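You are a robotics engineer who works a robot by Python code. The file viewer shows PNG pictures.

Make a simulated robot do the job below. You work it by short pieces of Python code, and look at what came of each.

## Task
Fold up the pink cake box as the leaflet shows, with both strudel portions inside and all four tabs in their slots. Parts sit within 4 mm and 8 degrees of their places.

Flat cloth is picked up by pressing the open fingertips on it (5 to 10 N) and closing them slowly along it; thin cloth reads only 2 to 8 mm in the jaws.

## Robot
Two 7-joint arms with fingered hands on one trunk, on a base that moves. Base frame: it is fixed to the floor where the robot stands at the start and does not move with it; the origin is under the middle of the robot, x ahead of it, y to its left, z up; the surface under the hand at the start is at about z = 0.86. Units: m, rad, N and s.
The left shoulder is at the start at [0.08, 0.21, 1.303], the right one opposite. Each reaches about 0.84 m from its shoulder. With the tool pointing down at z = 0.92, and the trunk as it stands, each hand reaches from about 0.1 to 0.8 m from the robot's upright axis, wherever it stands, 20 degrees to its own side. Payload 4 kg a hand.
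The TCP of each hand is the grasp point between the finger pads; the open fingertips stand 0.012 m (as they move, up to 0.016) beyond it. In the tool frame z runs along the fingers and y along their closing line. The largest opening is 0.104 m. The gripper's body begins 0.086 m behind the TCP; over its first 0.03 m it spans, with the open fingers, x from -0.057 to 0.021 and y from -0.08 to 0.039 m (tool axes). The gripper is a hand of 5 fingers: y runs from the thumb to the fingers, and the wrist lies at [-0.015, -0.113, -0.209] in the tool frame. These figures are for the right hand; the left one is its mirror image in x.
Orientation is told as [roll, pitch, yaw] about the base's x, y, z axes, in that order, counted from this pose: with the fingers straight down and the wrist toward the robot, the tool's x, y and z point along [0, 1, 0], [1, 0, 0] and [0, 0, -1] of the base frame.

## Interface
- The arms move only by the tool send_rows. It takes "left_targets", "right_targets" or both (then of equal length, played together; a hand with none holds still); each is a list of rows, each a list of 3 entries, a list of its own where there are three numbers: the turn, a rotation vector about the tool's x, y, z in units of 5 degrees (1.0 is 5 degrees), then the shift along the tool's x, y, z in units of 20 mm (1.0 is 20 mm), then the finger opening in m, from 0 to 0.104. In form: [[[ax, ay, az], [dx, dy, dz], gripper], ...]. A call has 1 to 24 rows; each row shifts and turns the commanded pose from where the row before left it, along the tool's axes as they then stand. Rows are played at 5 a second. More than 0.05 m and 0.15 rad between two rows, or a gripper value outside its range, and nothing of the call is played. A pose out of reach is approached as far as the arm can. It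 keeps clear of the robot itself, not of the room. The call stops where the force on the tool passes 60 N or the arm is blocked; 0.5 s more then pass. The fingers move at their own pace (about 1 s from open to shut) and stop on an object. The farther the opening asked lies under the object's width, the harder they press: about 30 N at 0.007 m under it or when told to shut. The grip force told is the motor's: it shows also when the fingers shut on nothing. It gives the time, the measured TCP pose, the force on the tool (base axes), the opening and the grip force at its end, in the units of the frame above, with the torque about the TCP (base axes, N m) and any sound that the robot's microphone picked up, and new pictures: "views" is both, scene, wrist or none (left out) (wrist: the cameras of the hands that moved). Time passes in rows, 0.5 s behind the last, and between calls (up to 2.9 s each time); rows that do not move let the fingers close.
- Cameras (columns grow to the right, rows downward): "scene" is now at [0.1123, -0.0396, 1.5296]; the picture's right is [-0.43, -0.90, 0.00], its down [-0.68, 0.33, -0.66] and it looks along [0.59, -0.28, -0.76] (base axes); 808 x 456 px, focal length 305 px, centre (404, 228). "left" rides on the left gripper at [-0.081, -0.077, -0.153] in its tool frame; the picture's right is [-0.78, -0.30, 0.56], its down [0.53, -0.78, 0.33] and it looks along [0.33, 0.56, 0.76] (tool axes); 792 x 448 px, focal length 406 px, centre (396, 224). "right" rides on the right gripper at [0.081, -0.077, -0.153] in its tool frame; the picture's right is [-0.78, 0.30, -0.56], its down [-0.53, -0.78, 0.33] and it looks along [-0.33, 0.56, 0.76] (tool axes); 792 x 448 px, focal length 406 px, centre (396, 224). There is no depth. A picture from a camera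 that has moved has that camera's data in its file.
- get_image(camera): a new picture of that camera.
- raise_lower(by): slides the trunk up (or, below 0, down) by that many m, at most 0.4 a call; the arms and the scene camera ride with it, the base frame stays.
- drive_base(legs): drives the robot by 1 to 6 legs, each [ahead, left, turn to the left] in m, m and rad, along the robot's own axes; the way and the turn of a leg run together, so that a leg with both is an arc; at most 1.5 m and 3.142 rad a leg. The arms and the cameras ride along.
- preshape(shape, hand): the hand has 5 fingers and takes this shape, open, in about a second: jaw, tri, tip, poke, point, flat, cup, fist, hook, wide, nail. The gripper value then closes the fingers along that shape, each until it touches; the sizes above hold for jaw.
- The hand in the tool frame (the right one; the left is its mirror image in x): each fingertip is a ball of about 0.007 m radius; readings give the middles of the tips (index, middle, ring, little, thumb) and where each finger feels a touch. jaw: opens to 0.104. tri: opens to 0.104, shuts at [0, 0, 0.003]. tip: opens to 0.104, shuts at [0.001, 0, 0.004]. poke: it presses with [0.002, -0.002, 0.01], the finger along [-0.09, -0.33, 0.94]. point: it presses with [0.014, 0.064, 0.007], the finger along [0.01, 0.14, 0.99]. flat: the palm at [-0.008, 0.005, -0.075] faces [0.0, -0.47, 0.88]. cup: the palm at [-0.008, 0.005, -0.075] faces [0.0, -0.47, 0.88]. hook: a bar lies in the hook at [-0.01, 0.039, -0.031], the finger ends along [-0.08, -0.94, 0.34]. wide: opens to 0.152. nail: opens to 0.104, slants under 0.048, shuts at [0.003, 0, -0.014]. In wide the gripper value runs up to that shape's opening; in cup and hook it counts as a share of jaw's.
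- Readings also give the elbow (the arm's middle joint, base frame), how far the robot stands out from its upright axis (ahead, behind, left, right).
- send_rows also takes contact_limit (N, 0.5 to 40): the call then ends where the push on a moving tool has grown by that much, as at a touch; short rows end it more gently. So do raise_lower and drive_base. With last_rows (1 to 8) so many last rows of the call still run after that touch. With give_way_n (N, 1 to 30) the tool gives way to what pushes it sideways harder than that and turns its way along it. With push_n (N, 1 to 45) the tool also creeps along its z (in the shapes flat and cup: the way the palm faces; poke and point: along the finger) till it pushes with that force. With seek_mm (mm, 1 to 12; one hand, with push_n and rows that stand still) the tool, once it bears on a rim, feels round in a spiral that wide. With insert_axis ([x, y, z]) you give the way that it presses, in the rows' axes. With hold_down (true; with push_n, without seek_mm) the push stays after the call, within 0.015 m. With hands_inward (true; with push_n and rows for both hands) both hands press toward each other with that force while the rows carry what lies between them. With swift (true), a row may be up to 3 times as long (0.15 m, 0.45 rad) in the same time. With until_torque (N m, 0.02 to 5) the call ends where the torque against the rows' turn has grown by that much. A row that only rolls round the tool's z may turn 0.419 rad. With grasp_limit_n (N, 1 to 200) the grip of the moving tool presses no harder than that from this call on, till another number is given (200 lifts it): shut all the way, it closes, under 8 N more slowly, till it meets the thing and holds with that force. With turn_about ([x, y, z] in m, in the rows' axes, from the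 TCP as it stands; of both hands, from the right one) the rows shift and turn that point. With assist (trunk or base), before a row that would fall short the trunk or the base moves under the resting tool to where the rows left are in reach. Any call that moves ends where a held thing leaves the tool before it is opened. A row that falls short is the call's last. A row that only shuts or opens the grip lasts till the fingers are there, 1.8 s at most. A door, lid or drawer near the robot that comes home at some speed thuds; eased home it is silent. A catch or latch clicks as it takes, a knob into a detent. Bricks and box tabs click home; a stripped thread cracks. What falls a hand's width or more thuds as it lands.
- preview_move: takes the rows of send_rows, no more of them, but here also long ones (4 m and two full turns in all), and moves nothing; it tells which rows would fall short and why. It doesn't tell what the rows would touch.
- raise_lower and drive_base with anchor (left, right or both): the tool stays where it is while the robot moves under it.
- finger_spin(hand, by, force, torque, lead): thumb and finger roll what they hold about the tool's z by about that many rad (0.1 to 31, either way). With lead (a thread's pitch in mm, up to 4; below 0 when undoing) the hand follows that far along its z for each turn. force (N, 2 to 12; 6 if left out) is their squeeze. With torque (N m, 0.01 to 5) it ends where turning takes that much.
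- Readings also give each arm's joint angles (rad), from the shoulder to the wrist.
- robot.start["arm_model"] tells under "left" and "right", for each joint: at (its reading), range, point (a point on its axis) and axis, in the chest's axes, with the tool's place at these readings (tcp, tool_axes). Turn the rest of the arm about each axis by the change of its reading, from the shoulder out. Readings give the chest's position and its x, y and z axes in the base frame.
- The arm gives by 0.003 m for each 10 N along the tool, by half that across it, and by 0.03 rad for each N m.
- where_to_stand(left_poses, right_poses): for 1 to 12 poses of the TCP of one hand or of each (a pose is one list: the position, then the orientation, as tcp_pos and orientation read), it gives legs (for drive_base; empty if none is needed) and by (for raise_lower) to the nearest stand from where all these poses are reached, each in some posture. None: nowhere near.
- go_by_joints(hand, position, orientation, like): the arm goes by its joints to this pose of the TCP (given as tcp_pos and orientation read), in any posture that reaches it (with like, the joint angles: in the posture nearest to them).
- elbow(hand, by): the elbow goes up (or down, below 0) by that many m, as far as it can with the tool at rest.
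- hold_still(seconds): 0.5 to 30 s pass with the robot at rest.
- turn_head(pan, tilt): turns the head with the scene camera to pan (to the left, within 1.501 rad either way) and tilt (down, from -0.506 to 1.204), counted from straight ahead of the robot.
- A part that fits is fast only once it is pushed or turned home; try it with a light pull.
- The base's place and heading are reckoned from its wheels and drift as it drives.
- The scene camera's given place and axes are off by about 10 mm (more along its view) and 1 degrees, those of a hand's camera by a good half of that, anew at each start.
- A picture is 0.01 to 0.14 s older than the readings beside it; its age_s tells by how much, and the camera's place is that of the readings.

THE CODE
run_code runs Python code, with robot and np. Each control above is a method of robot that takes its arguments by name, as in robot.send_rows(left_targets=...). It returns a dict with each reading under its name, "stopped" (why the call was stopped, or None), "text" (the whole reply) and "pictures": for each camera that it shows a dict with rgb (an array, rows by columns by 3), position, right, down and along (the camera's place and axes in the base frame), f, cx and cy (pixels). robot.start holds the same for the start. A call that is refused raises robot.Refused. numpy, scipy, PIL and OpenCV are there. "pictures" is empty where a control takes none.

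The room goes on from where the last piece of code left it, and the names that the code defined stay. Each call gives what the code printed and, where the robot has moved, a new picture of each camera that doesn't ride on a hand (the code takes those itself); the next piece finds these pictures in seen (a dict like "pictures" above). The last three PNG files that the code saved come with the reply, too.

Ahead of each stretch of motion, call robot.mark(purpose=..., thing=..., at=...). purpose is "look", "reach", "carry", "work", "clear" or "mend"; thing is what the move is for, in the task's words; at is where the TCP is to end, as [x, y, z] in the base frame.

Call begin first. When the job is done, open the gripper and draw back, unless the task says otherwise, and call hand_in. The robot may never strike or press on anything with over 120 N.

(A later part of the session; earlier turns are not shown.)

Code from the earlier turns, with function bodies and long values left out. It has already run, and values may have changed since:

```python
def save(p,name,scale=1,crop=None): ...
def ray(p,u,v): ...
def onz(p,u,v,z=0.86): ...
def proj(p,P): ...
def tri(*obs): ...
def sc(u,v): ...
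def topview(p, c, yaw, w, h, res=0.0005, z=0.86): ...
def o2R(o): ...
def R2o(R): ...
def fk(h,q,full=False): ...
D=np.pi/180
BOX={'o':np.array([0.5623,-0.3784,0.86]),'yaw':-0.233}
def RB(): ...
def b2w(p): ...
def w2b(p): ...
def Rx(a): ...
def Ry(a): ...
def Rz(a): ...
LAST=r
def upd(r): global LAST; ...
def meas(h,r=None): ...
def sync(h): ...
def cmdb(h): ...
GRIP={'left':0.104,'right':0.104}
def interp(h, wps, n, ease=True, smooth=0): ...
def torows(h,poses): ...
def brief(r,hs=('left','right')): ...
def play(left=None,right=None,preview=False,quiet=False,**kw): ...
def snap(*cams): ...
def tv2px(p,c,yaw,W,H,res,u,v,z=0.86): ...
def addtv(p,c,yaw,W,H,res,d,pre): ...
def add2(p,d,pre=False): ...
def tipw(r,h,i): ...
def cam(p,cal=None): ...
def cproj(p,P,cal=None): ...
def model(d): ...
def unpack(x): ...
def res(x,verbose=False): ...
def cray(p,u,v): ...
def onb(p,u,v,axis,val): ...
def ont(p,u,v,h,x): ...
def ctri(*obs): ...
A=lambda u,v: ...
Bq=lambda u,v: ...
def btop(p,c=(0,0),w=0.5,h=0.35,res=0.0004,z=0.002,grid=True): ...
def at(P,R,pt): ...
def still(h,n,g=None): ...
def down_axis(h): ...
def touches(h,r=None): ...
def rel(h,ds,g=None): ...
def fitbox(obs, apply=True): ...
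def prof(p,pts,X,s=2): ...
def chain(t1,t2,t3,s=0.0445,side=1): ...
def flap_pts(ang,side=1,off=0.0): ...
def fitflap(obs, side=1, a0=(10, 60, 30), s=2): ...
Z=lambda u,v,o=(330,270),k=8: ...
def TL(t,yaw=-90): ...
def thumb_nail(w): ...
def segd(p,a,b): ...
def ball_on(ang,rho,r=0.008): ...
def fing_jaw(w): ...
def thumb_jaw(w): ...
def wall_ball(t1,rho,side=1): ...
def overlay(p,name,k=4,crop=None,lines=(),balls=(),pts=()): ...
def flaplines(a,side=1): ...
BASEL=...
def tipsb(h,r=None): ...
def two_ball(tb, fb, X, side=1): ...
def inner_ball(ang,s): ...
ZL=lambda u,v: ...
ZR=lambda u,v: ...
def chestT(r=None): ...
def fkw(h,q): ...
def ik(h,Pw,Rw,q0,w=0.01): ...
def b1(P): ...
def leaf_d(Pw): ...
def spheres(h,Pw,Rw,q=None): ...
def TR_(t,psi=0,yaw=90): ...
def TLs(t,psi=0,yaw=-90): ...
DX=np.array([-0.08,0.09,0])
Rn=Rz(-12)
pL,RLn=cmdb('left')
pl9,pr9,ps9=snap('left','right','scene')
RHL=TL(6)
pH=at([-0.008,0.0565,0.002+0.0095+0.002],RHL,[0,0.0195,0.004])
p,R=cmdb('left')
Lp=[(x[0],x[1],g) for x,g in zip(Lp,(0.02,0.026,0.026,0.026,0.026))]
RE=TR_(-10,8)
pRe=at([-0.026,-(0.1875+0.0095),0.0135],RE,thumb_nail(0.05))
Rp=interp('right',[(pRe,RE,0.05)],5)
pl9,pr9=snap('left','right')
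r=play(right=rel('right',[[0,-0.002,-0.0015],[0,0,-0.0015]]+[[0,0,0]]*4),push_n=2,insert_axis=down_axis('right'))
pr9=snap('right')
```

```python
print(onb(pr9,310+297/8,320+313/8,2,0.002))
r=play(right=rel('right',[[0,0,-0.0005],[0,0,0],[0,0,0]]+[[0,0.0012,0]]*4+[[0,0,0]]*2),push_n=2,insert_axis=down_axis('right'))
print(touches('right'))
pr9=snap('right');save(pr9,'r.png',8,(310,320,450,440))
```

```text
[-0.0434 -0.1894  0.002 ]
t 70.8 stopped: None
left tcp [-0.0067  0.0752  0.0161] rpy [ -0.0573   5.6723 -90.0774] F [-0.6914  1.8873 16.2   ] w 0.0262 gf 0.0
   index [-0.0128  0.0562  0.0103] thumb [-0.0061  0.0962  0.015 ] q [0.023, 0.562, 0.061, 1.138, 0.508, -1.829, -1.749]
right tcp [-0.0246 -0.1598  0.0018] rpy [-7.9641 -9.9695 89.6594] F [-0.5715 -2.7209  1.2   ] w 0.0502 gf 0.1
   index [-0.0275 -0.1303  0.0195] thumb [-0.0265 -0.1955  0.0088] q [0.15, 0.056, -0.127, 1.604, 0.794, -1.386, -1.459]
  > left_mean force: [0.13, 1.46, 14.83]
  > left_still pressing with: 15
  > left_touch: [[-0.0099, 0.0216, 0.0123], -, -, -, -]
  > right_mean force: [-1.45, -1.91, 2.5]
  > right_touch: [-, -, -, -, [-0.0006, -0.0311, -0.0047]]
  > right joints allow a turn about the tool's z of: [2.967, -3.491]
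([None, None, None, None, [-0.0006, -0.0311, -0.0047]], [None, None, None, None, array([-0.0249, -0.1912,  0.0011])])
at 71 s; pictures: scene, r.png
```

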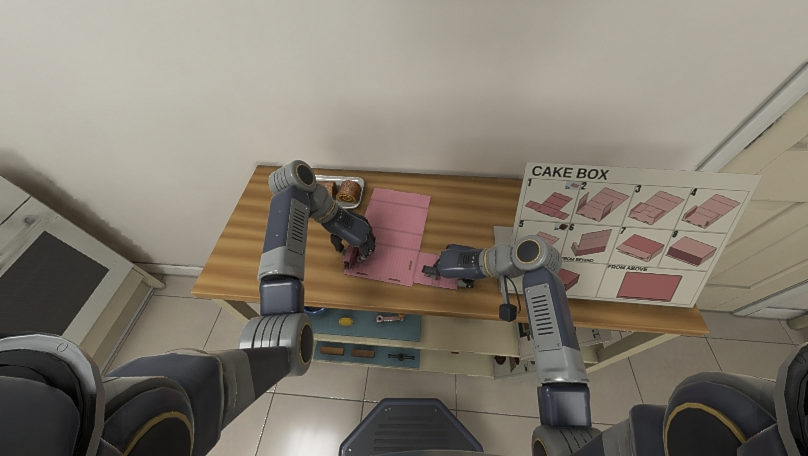

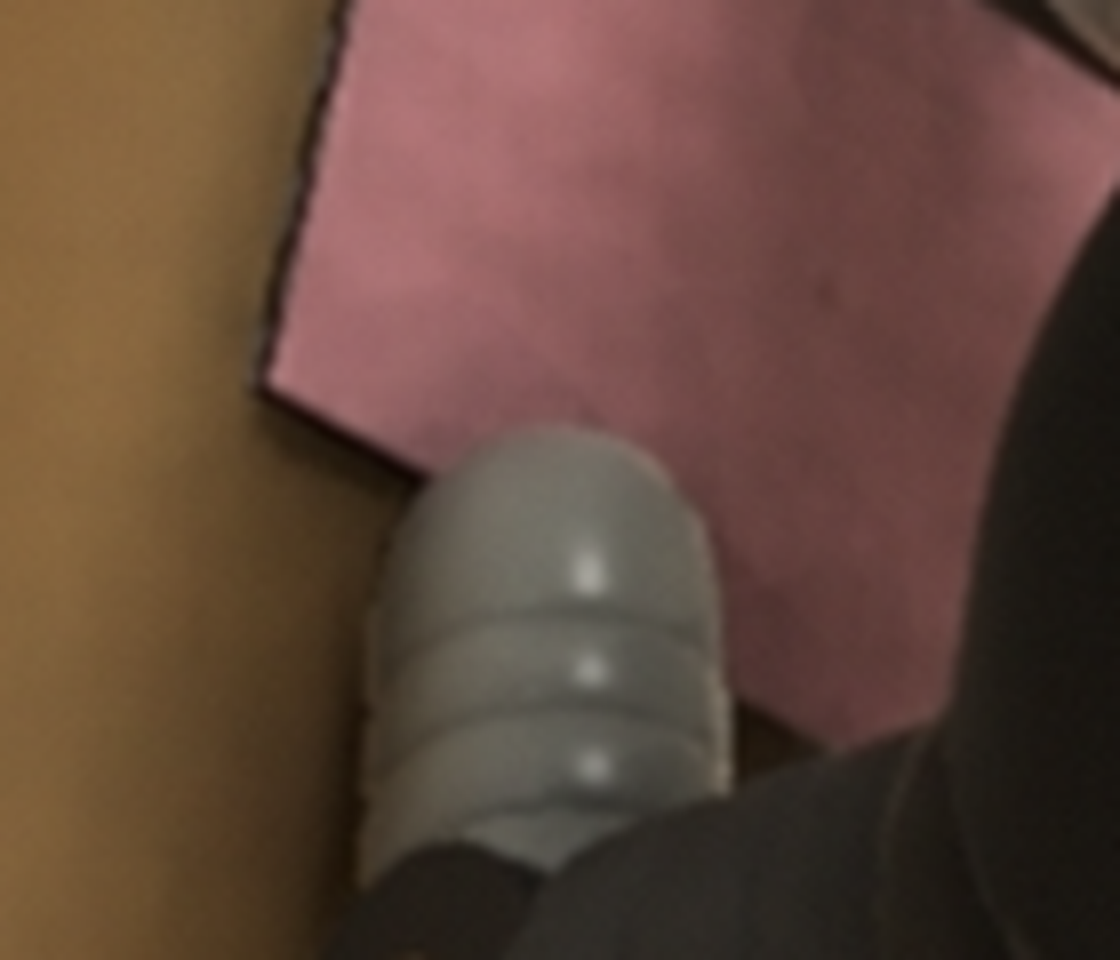

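```python
r=play(right=rel('right',[[0,0.0013,0]]*2+[[0,0,0]]),quiet=True)
F=RB().T@np.array(r['right_wrist_force']);print(F,touches('right'))
if F[1]<-3.0:
    zs=np.array([0,0.002,0.005,0.009,0.014,0.019,0.025,0.030]);ys=zs**2/(2*0.07)
    robot.mark(purpose="work",thing="right side flap",at=b2w(meas('right')[0]+[0,ys[-1],0.03]).tolist())
    r=play(right=rel('right',[[0,dy,dz] for dy,dz in zip(np.diff(ys),np.diff(zs))]+[[0,0,0]]*2))
print(touches('right'))
pl9,pr9=snap('left','right');save(pl9,'l.png',2);save(pr9,'r.png',2)
```

```text
[ 0.73   -5.8683  1.5   ] ([None, None, None, None, [-0.0013, -0.0291, -0.0054]], [None, None, None, None, array([-0.0233, -0.189 ,  0.0028])])
t 74.0 stopped: None
left tcp [-0.0069  0.0749  0.0165] rpy [ -0.0573   5.7869 -90.0774] F [-0.7786  2.0673 14.9   ] w 0.0272 gf 0.2
   index [-0.013   0.0559  0.0107] thumb [-0.0063  0.0959  0.0154] q [0.023, 0.562, 0.061, 1.138, 0.508, -1.829, -1.749]
right tcp [-0.0244 -0.1494  0.0303] rpy [ -8.0214 -10.0268  89.6021] F [-0.583  -3.6153  2.8   ] w 0.0497 gf 0.0
   index [-0.0272 -0.12    0.048 ] thumb [-0.0263 -0.1831  0.0384] q [0.133, 0.082, -0.141, 1.679, 0.778, -1.433, -1.363]
  > left_mean force: [0.39, 2.31, 15.01]
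  > left_still pressing with: 15
  > left_touch: [[-0.0105, 0.0215, 0.0127], -, -, -, -]
  > right_mean force: [-2.37, -4.1, 1.96]
  > right_touch: [-, -, -, -, [-0.0035, -0.0272, -0.0056]]
  > right joints allow a turn about the tool's z of: [2.793, -3.142]
([None, None, None, None, [-0.0035, -0.0272, -0.0056]], [None, None, None, None, array([-0.0219, -0.1773,  0.0315])])
at 74 s; pictures: scene, l.png, r.png
```

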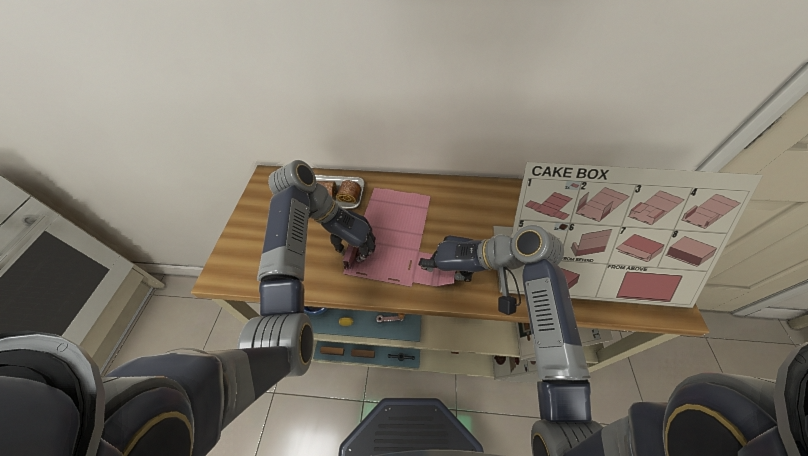

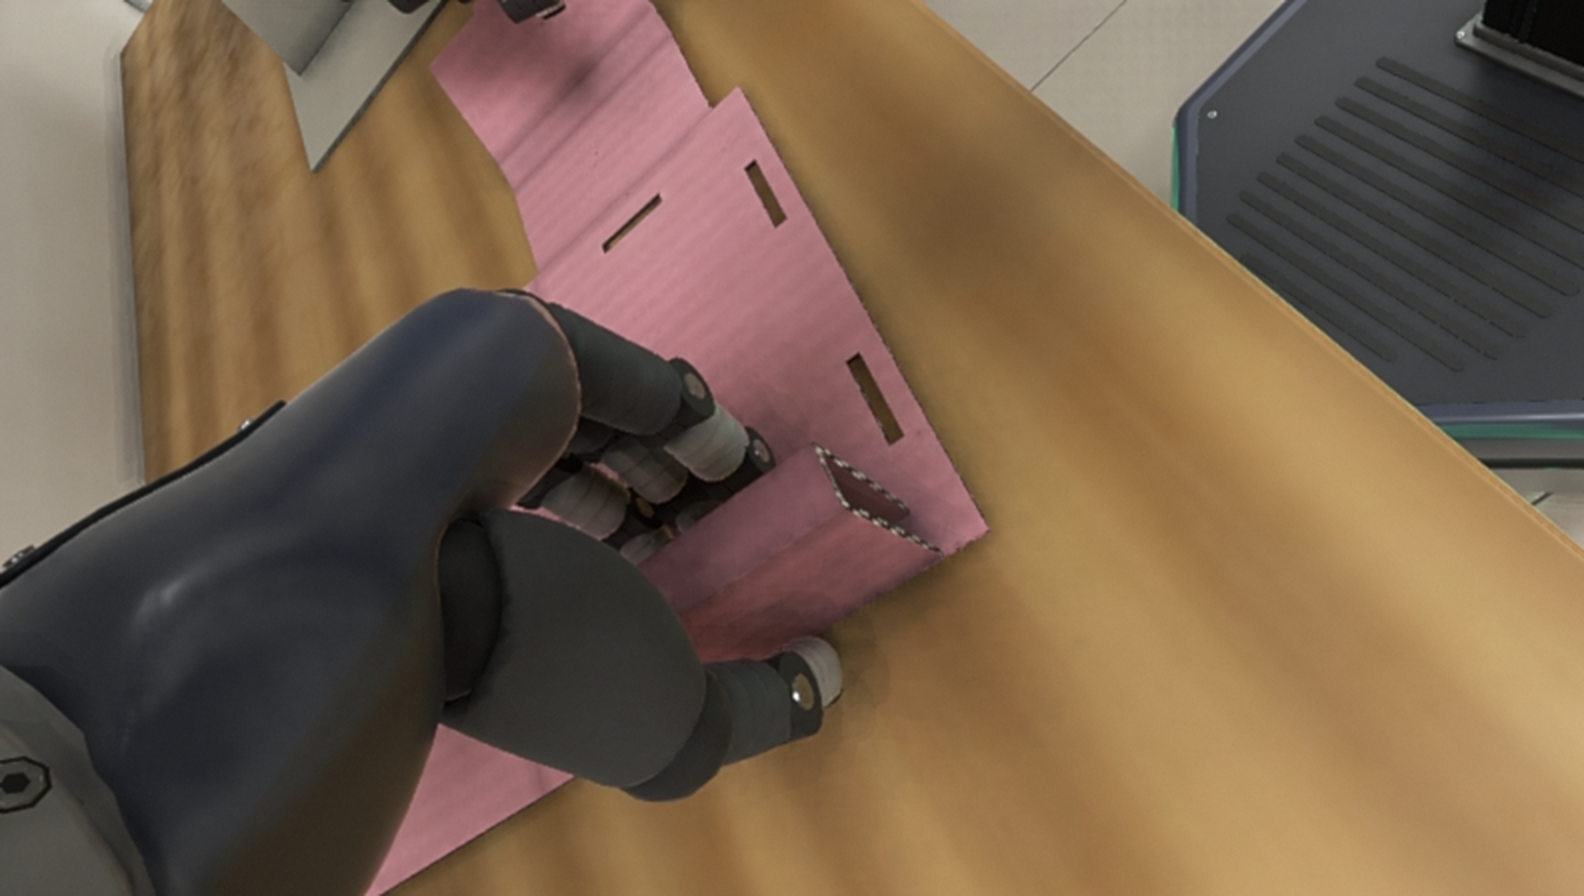

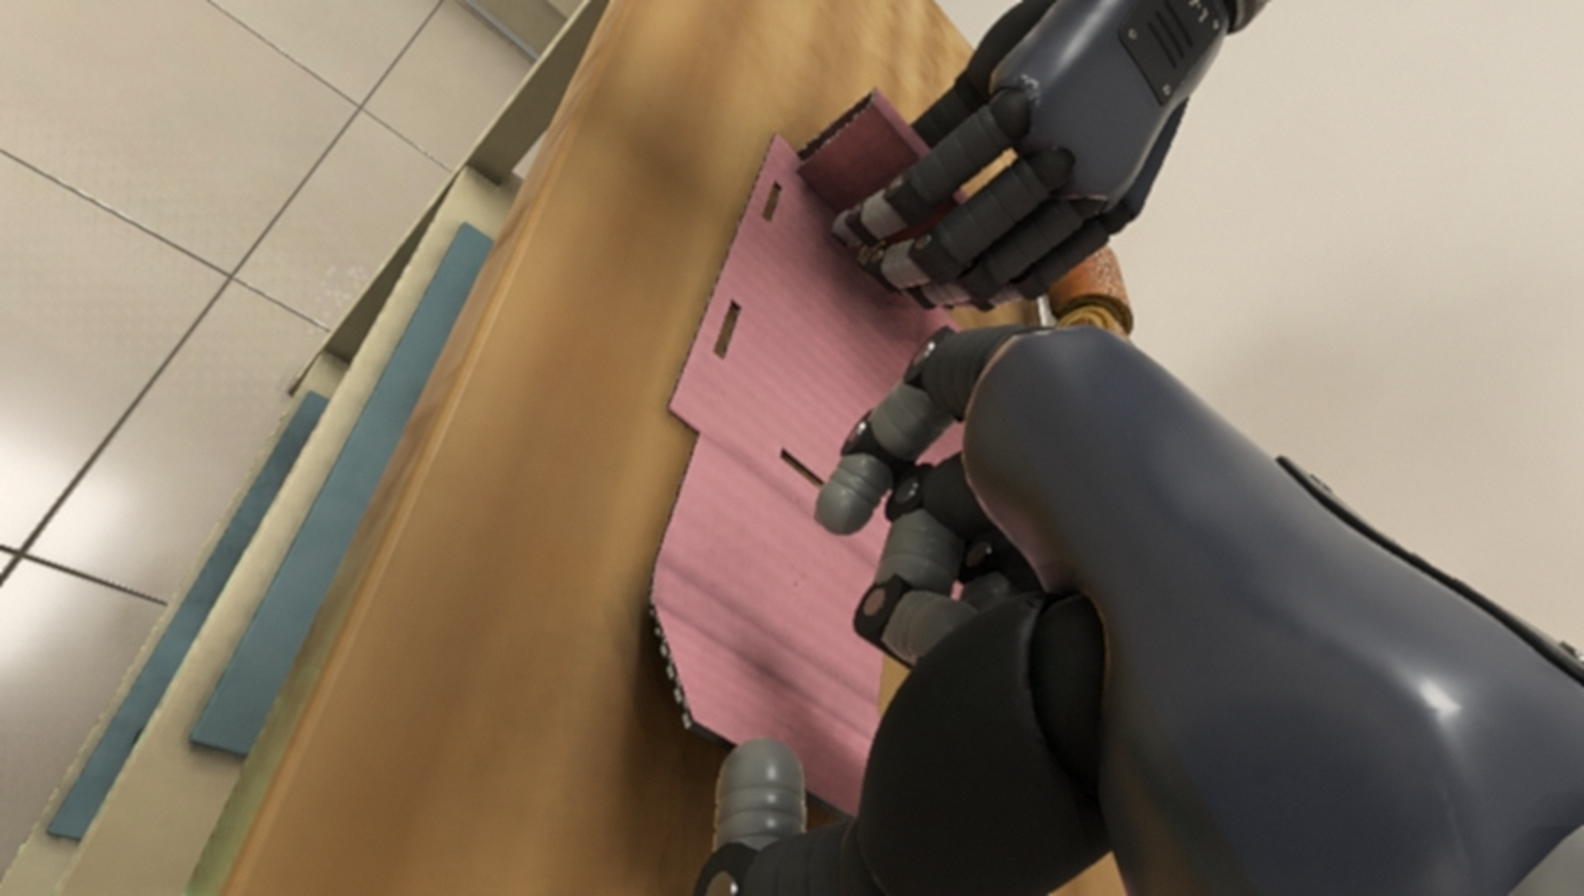

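```python
T1=np.array([chain(t1,a_,a_)[-1] for t1,a_ in zip(np.linspace(0.5,2,6),np.linspace(18,37,6))])
T2=np.array([chain(*s)[-1] for s in ((0,59,17),(0,53,31),(0,49,47),(0,48,58),(0,48,65))])
dT=np.vstack([np.diff(T1,axis=0),np.diff(T2,axis=0)])
robot.mark(purpose="work",thing="right side flap",at=b2w(meas('right')[0]+[0,-dT[:,0].sum(),dT[:,1].sum()]).tolist())
r=play(right=rel('right',[[0,-d[0],d[1]] for d in dT]+[[0,0,0]]),contact_limit=6)
print(touches('right'))
pl9,pr9=snap('left','right');save(pl9,'l.png',2);save(pr9,'r.png',2)
```

```text
t 77.1 stopped: None
left tcp [-0.0068  0.075   0.0159] rpy [ -0.0573   5.7869 -90.0774] F [-0.61    1.2601 13.1   ] w 0.0256 gf 0.0
   index [-0.0133  0.055   0.0081] thumb [-0.0062  0.096   0.0148] q [0.023, 0.562, 0.061, 1.143, 0.508, -1.833, -1.747]
right tcp [-0.0242 -0.0952  0.0493] rpy [ -7.9068 -10.0268  89.8886] F [ 0.0464  0.1336 -0.3   ] w 0.0498 gf 0.1
   index [-0.0272 -0.0657  0.067 ] thumb [-0.0269 -0.1301  0.0562] q [0.023, 0.154, -0.22, 1.669, 0.73, -1.353, -1.183]
  > left_still pressing with: 15
  > left_touch: [[-0.01, 0.0213, 0.013], -, -, -, -]
  > right joints allow a turn about the tool's z of: [2.793, -2.967]
(None, None)
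at 77 s; pictures: scene, l.png, r.png
```

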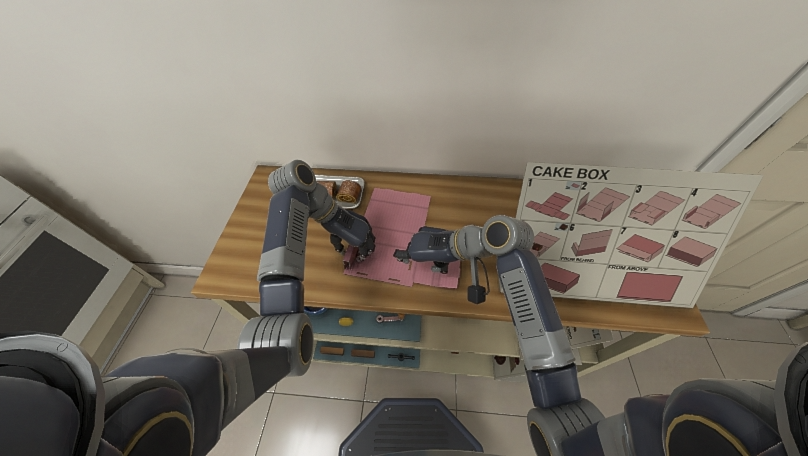

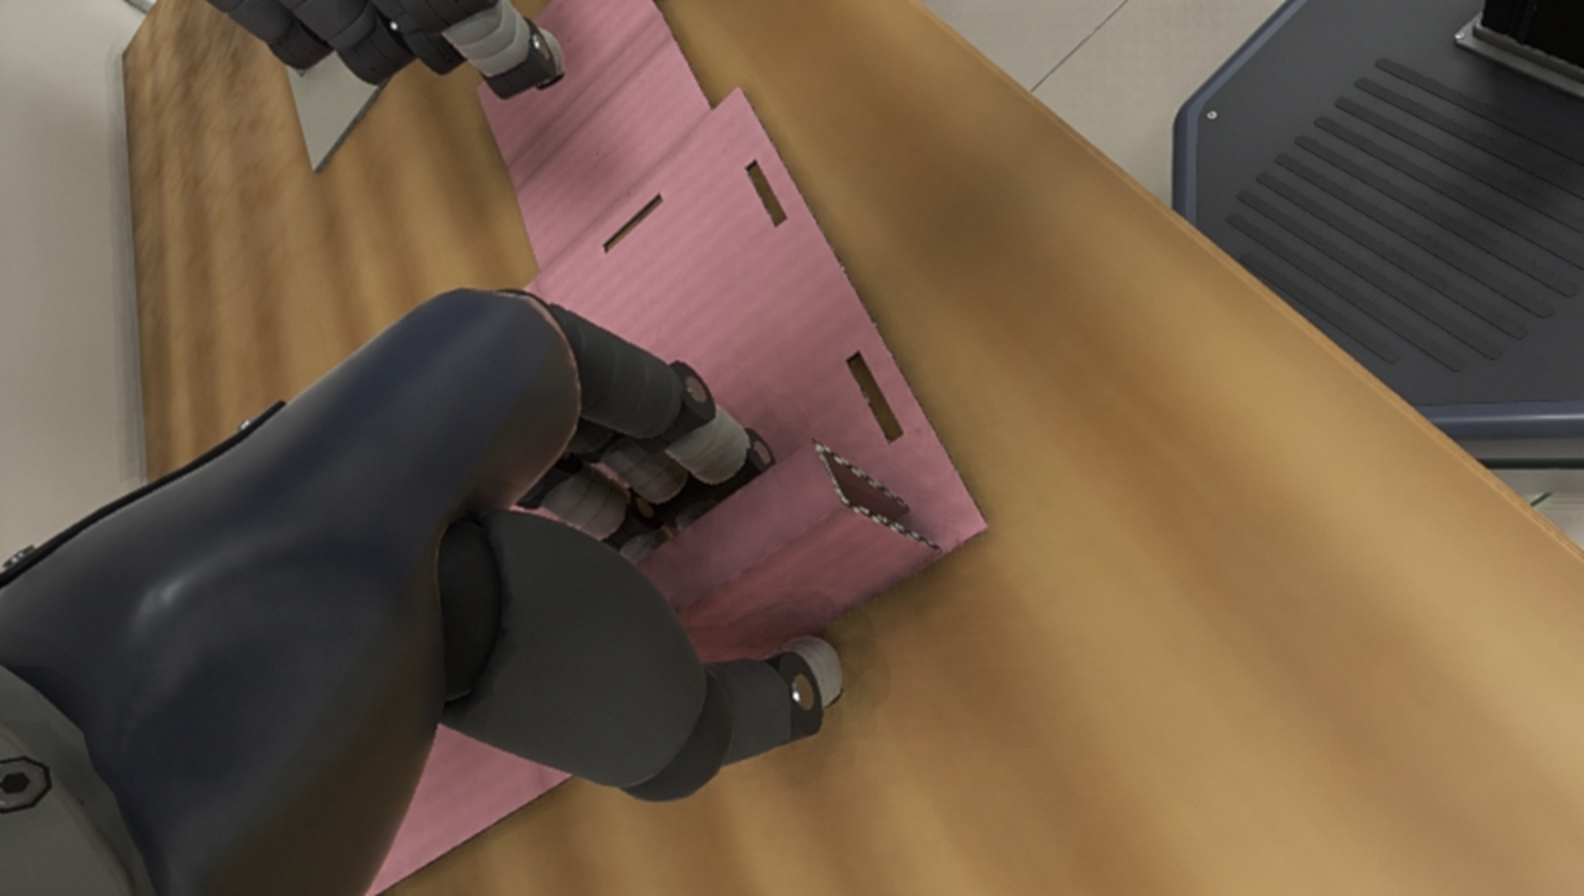

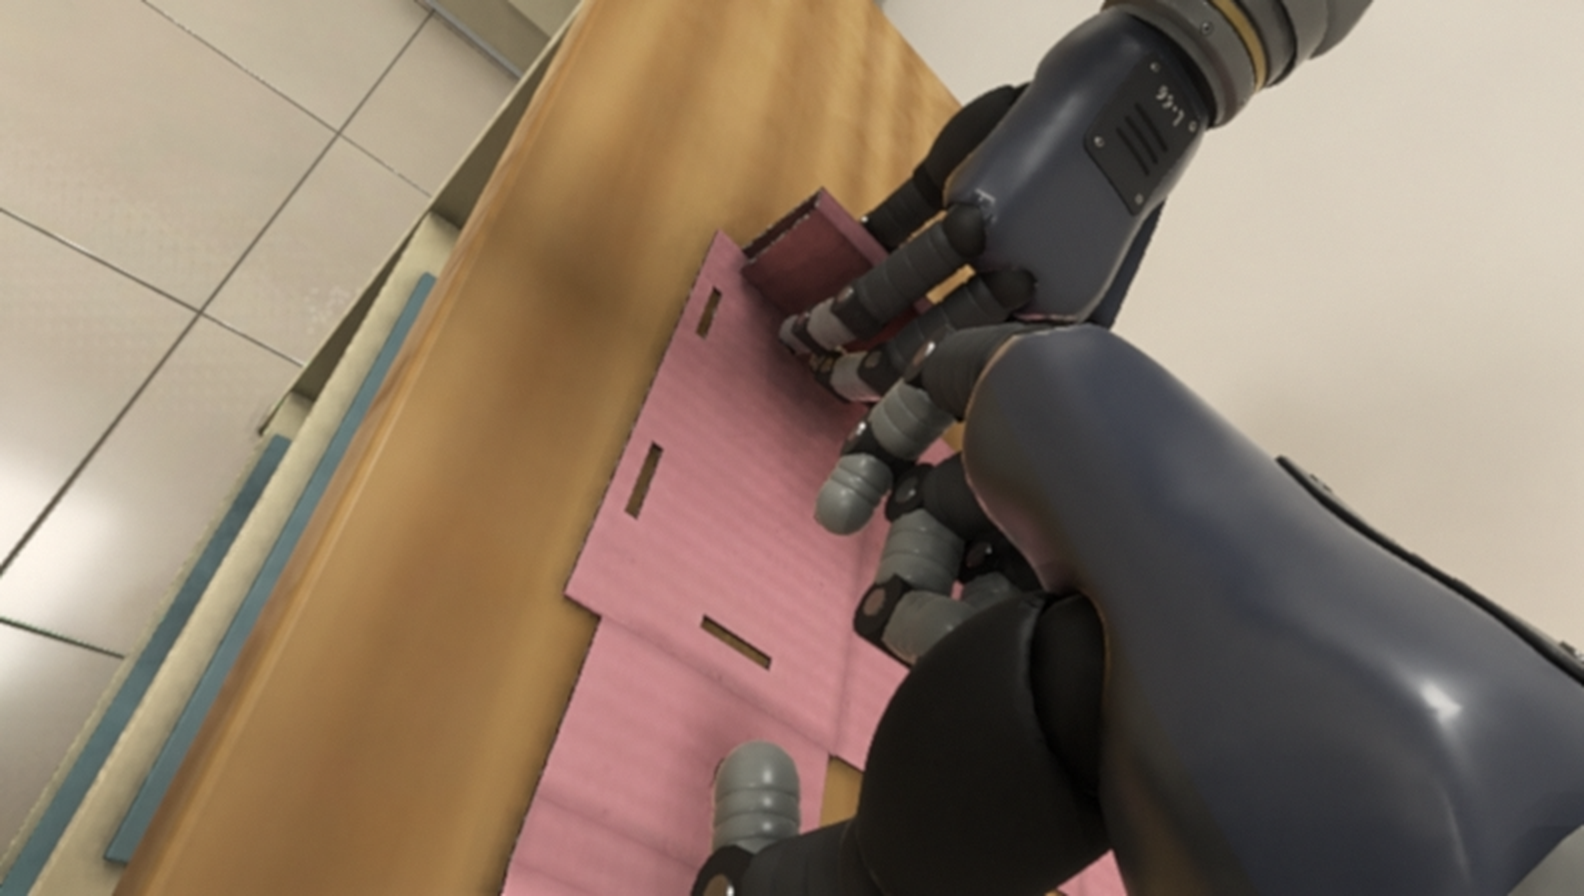

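```python
ps9=snap('scene')
print(onb(pl9,478/2,92/2,0,0.0407),onb(pl9,539/2,271/2,0,0.0434))
overlay(pl9,'l.png',10,(215,20,305,150),flaplines((0,0,0),-1)+BASEL);overlay(ps9,'s.png',14,(405,240,485,300),flaplines((0,0,0),-1)+BASEL)
```

```text
[ 0.0407 -0.1834  0.0081] [ 0.0434 -0.0846  0.0007]
at 77 s; pictures: l.png, s.png
```

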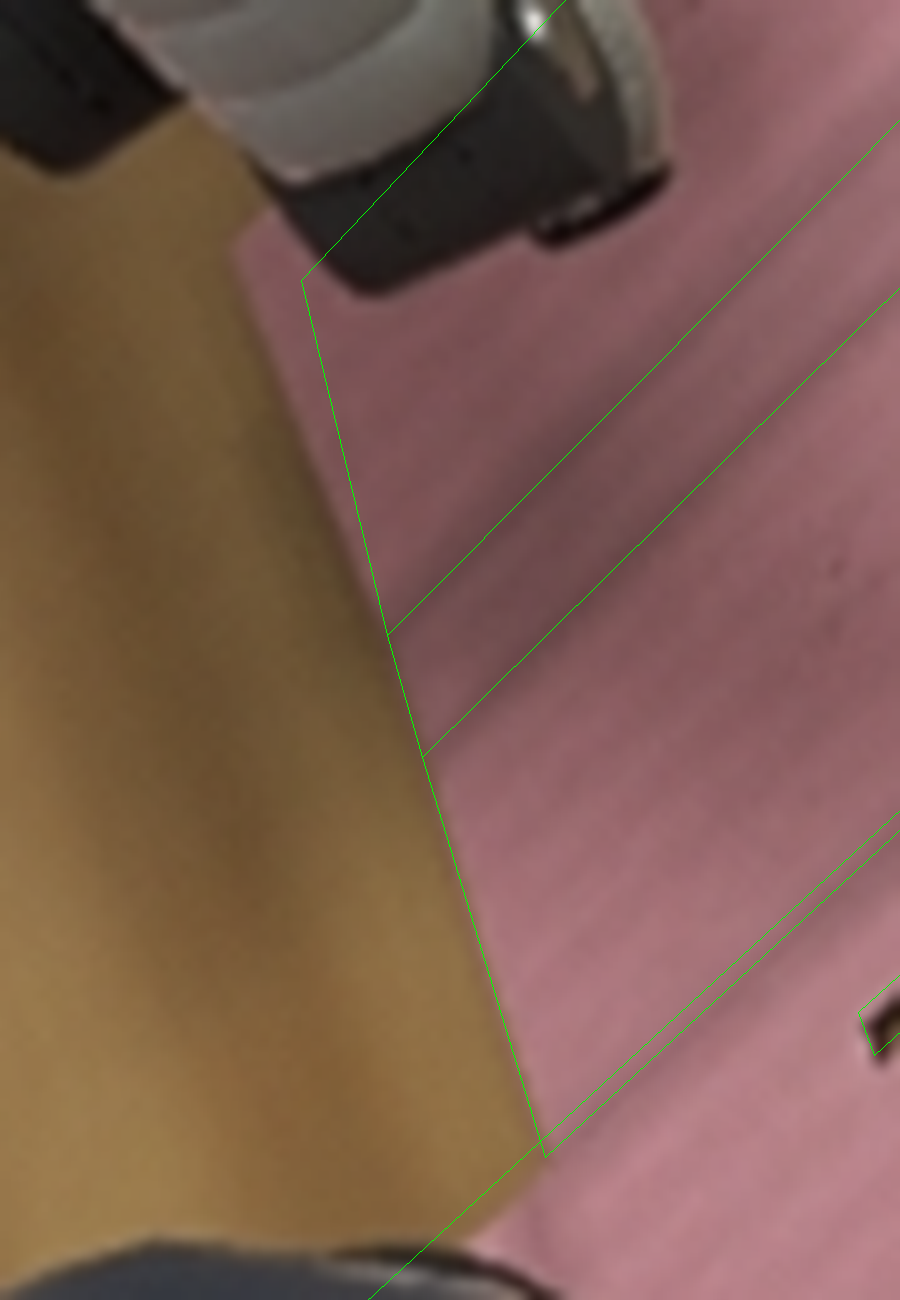

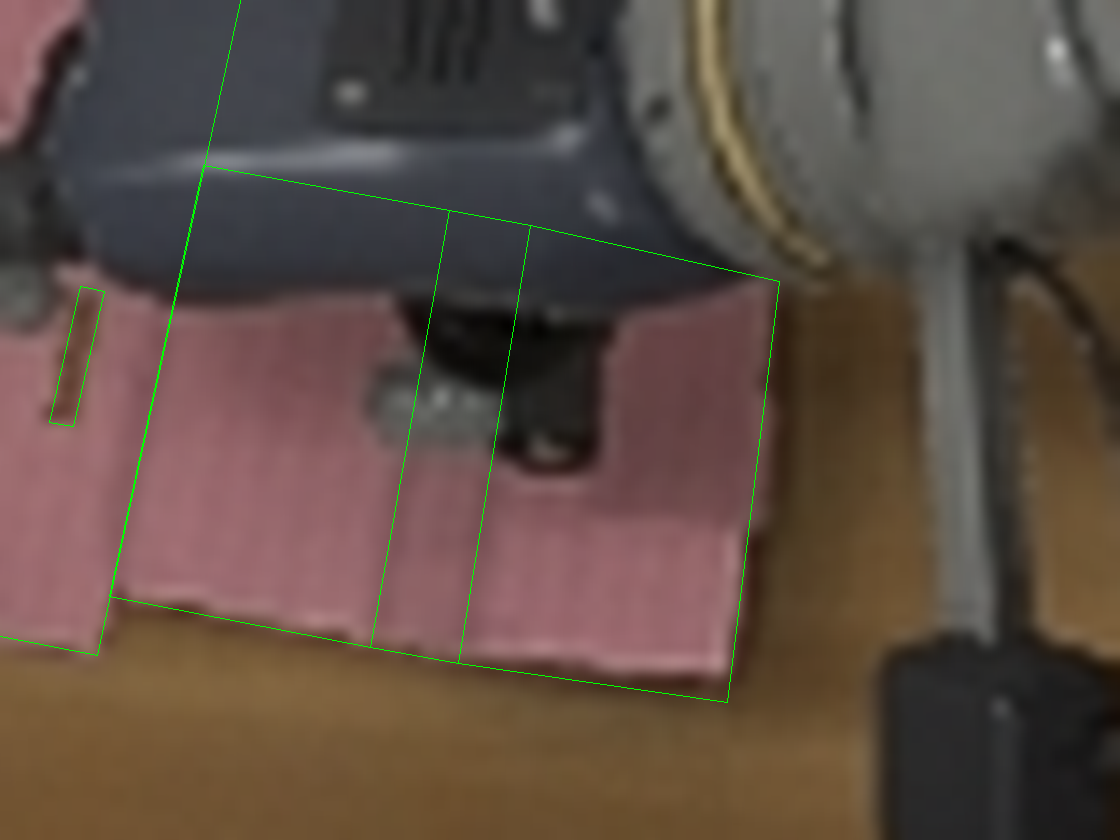

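```python
sync('right')
RE=TR_(-12,8)
wp=[(at([-0.027,-0.192,0.034],RE,thumb_nail(0.05)),RE,0.05),(at([-0.027,-0.2,0.022],RE,thumb_nail(0.05)),RE,0.05),(at([-0.027,-0.199,0.0088],RE,thumb_nail(0.05)),RE,0.05)]
robot.mark(purpose="mend",thing="right side flap",at=b2w(wp[-1][0]+[0,0.005,0]).tolist())
r=play(right=interp('right',wp,8,smooth=1),quiet=True);brief(r,['right'])
r=play(right=rel('right',[[0,0.0015,0]]*6),contact_limit=2)
print(touches('right'))
pl9,pr9=snap('left','right');save(pl9,'l.png',2);save(pr9,'r.png',8,(310,320,450,440))
```

```text
t 79.9 stopped: None
right tcp [-0.0251 -0.1622  0.0043] rpy [ -8.136  -11.9748  89.8313] F [-0.09   -0.0436 -0.2   ] w 0.0498 gf 0.1
   index [-0.0281 -0.1334  0.023 ] thumb [-0.0278 -0.1974  0.01  ] q [0.164, 0.045, -0.105, 1.607, 0.836, -1.401, -1.494]
  > left_still pressing with: 15
  > left_touch: [[-0.01, 0.0223, 0.0113], -, -, -, -]
  > right joints allow a turn about the tool's z of: [2.094, -3.665]
t 81.5 stopped: stopped in row 6 (right hand): the force on the tool changed by as much as was asked; the commanded pose now lies on the row's line, as far along as the tool got
left tcp [-0.0075  0.0752  0.016 ] rpy [ -0.1719   5.6723 -90.192 ] F [-1.04    2.6074 15.7   ] w 0.0271 gf 0.1
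   index [-0.0127  0.0559  0.0101] thumb [-0.0068  0.0962  0.0149] q [0.023, 0.562, 0.059, 1.138, 0.508, -1.831, -1.749]
right tcp [-0.0259 -0.159   0.005 ] rpy [ -8.136  -11.9748  89.8313] F [ 0.5579 -1.8409 -0.1   ] w 0.05 gf 0.0
   index [-0.0288 -0.1302  0.0237] thumb [-0.0277 -0.194   0.0108] q [0.157, 0.047, -0.112, 1.606, 0.834, -1.389, -1.485]
  > left_still pressing with: 15
  > left_touch: [[-0.0084, 0.0211, 0.0117], -, -, -, -]
  > right_touch: [-, -, -, -, [0.0007, -0.027, -0.0112]]
  > right joints allow a turn about the tool's z of: [2.094, -3.665]
  > stopped in row 6 (right hand): the force on the tool changed by as much as was asked; the commanded pose now lies on the row's line, as far along as the tool got
([None, None, None, None, [0.0007, -0.027, -0.0112]], [None, None, None, None, array([-0.0282, -0.1877,  0.0101])])
at 82 s; pictures: scene, l.png, r.png
```

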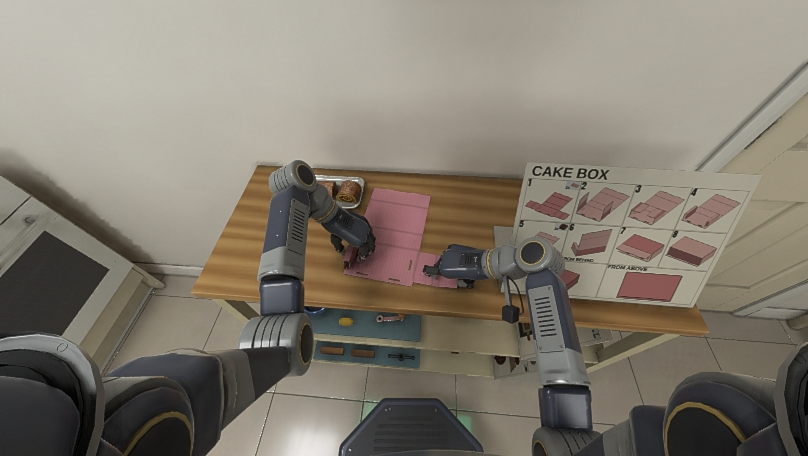

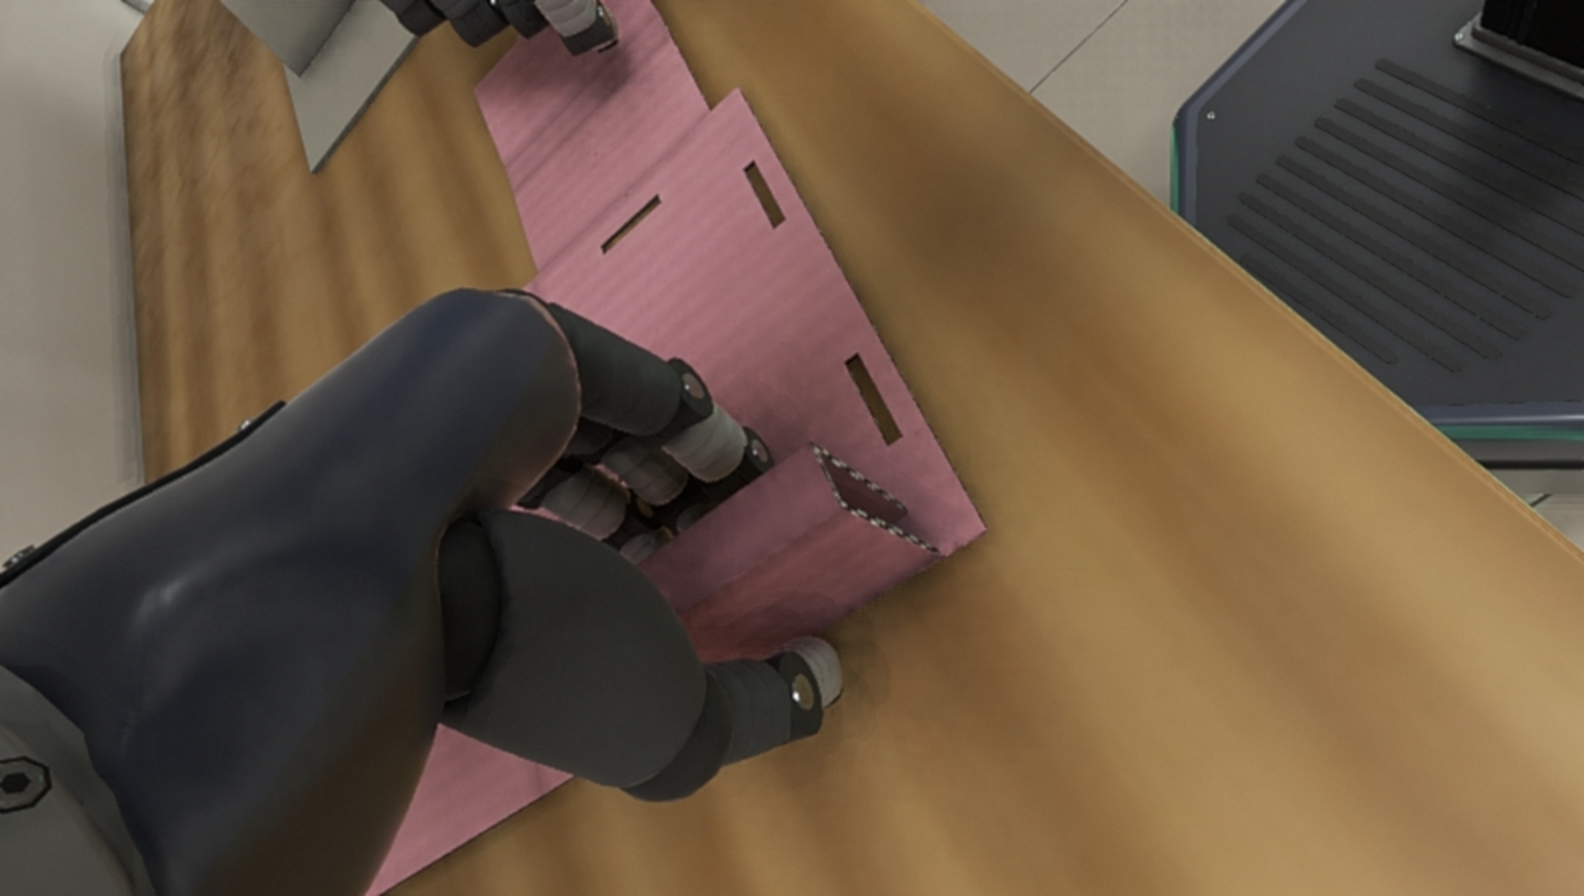

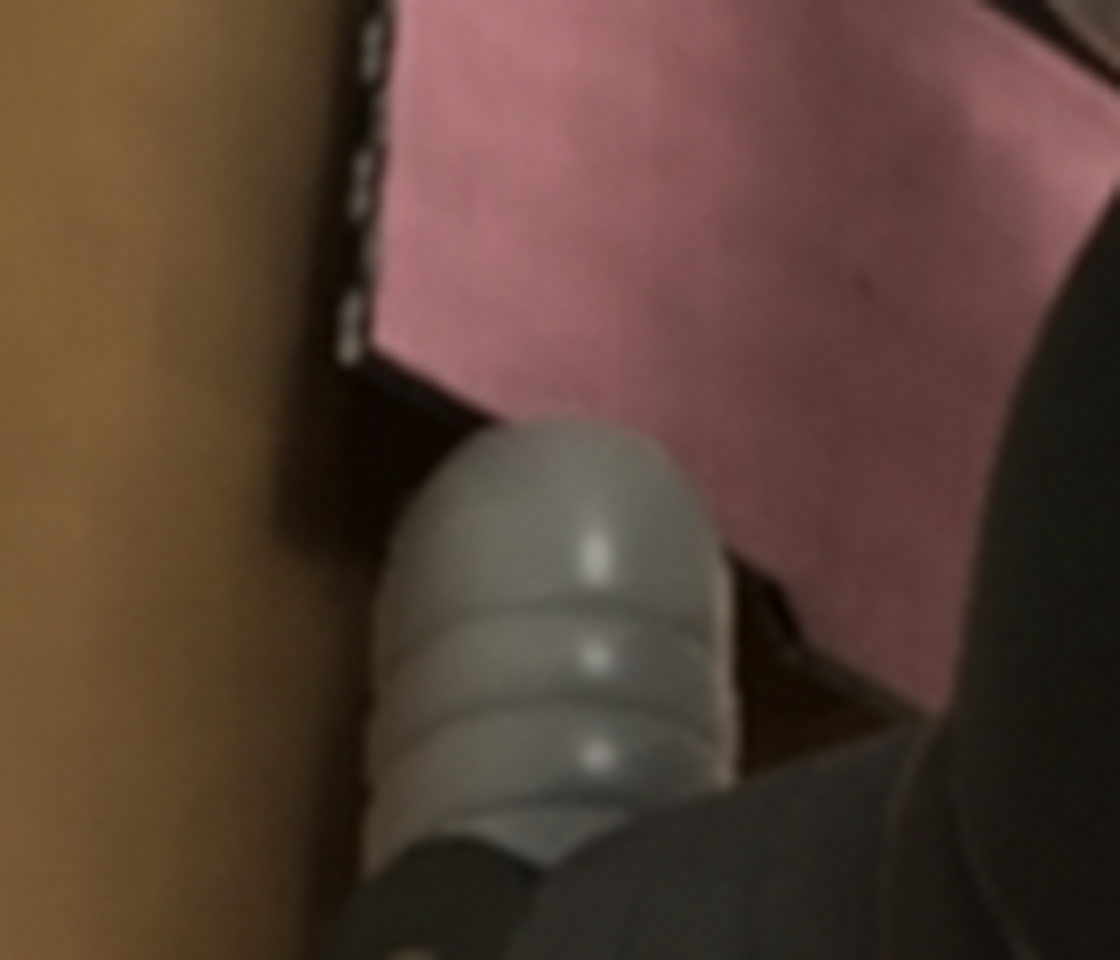

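```python
print(BOX, GRIP)
print(cmdb('right'), cmdb('left'))
```

```text
{'o': array([ 0.5015, -0.2979,  0.86  ]), 'yaw': np.float64(-0.45085195485214824)} {'left': 0.026, 'right': 0.05}
(array([-0.0259, -0.159 ,  0.005 ]), array([[-0.9898,  0.0029,  0.1421],
       [ 0.0323,  0.9782,  0.205 ],
       [-0.1384,  0.2075, -0.9684]])) (array([-0.0095,  0.0732,  0.0152]), array([[ 1.    , -0.0013, -0.0009],
       [-0.0013, -0.9951,  0.0988],
       [-0.001 , -0.0988, -0.9951]]))
at 82 s; pictures: none, as the robot has not moved
```

```python
ps,pl,pr=snap('scene','left','right')
save(ps,'s.png',2);save(pl,'l.png',2);save(pr,'r.png',2)
brief(LAST)
print(tipsb('right'))
```

```text
t 81.5 stopped: stopped in row 6 (right hand): the force on the tool changed by as much as was asked; the commanded pose now lies on the row's line, as far along as the tool got
left tcp [-0.0075  0.0752  0.016 ] rpy [ -0.1719   5.6723 -90.192 ] F [-1.04    2.6074 15.7   ] w 0.0271 gf 0.1
   index [-0.0127  0.0559  0.0101] thumb [-0.0068  0.0962  0.0149] q [0.023, 0.562, 0.059, 1.138, 0.508, -1.831, -1.749]
right tcp [-0.0259 -0.159   0.005 ] rpy [ -8.136  -11.9748  89.8313] F [ 0.5579 -1.8409 -0.1   ] w 0.05 gf 0.0
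   index [-0.0288 -0.1302  0.0237] thumb [-0.0277 -0.194   0.0108] q [0.157, 0.047, -0.112, 1.606, 0.834, -1.389, -1.485]
  > left_still pressing with: 15
  > left_touch: [[-0.0084, 0.0211, 0.0117], -, -, -, -]
  > right_touch: [-, -, -, -, [0.0007, -0.027, -0.0112]]
  > right joints allow a turn about the tool's z of: [2.094, -3.665]
  > stopped in row 6 (right hand): the force on the tool changed by as much as was asked; the commanded pose now lies on the row's line, as far along as the tool got
[array([-0.0288, -0.1302,  0.0237]), array([-0.0228, -0.1731,  0.0513]), array([-0.009 , -0.1775,  0.0601]), array([ 0.0013, -0.1803,  0.0686]), array([-0.0277, -0.194 ,  0.0108])]
at 82 s; pictures: s.png, l.png, r.png
```

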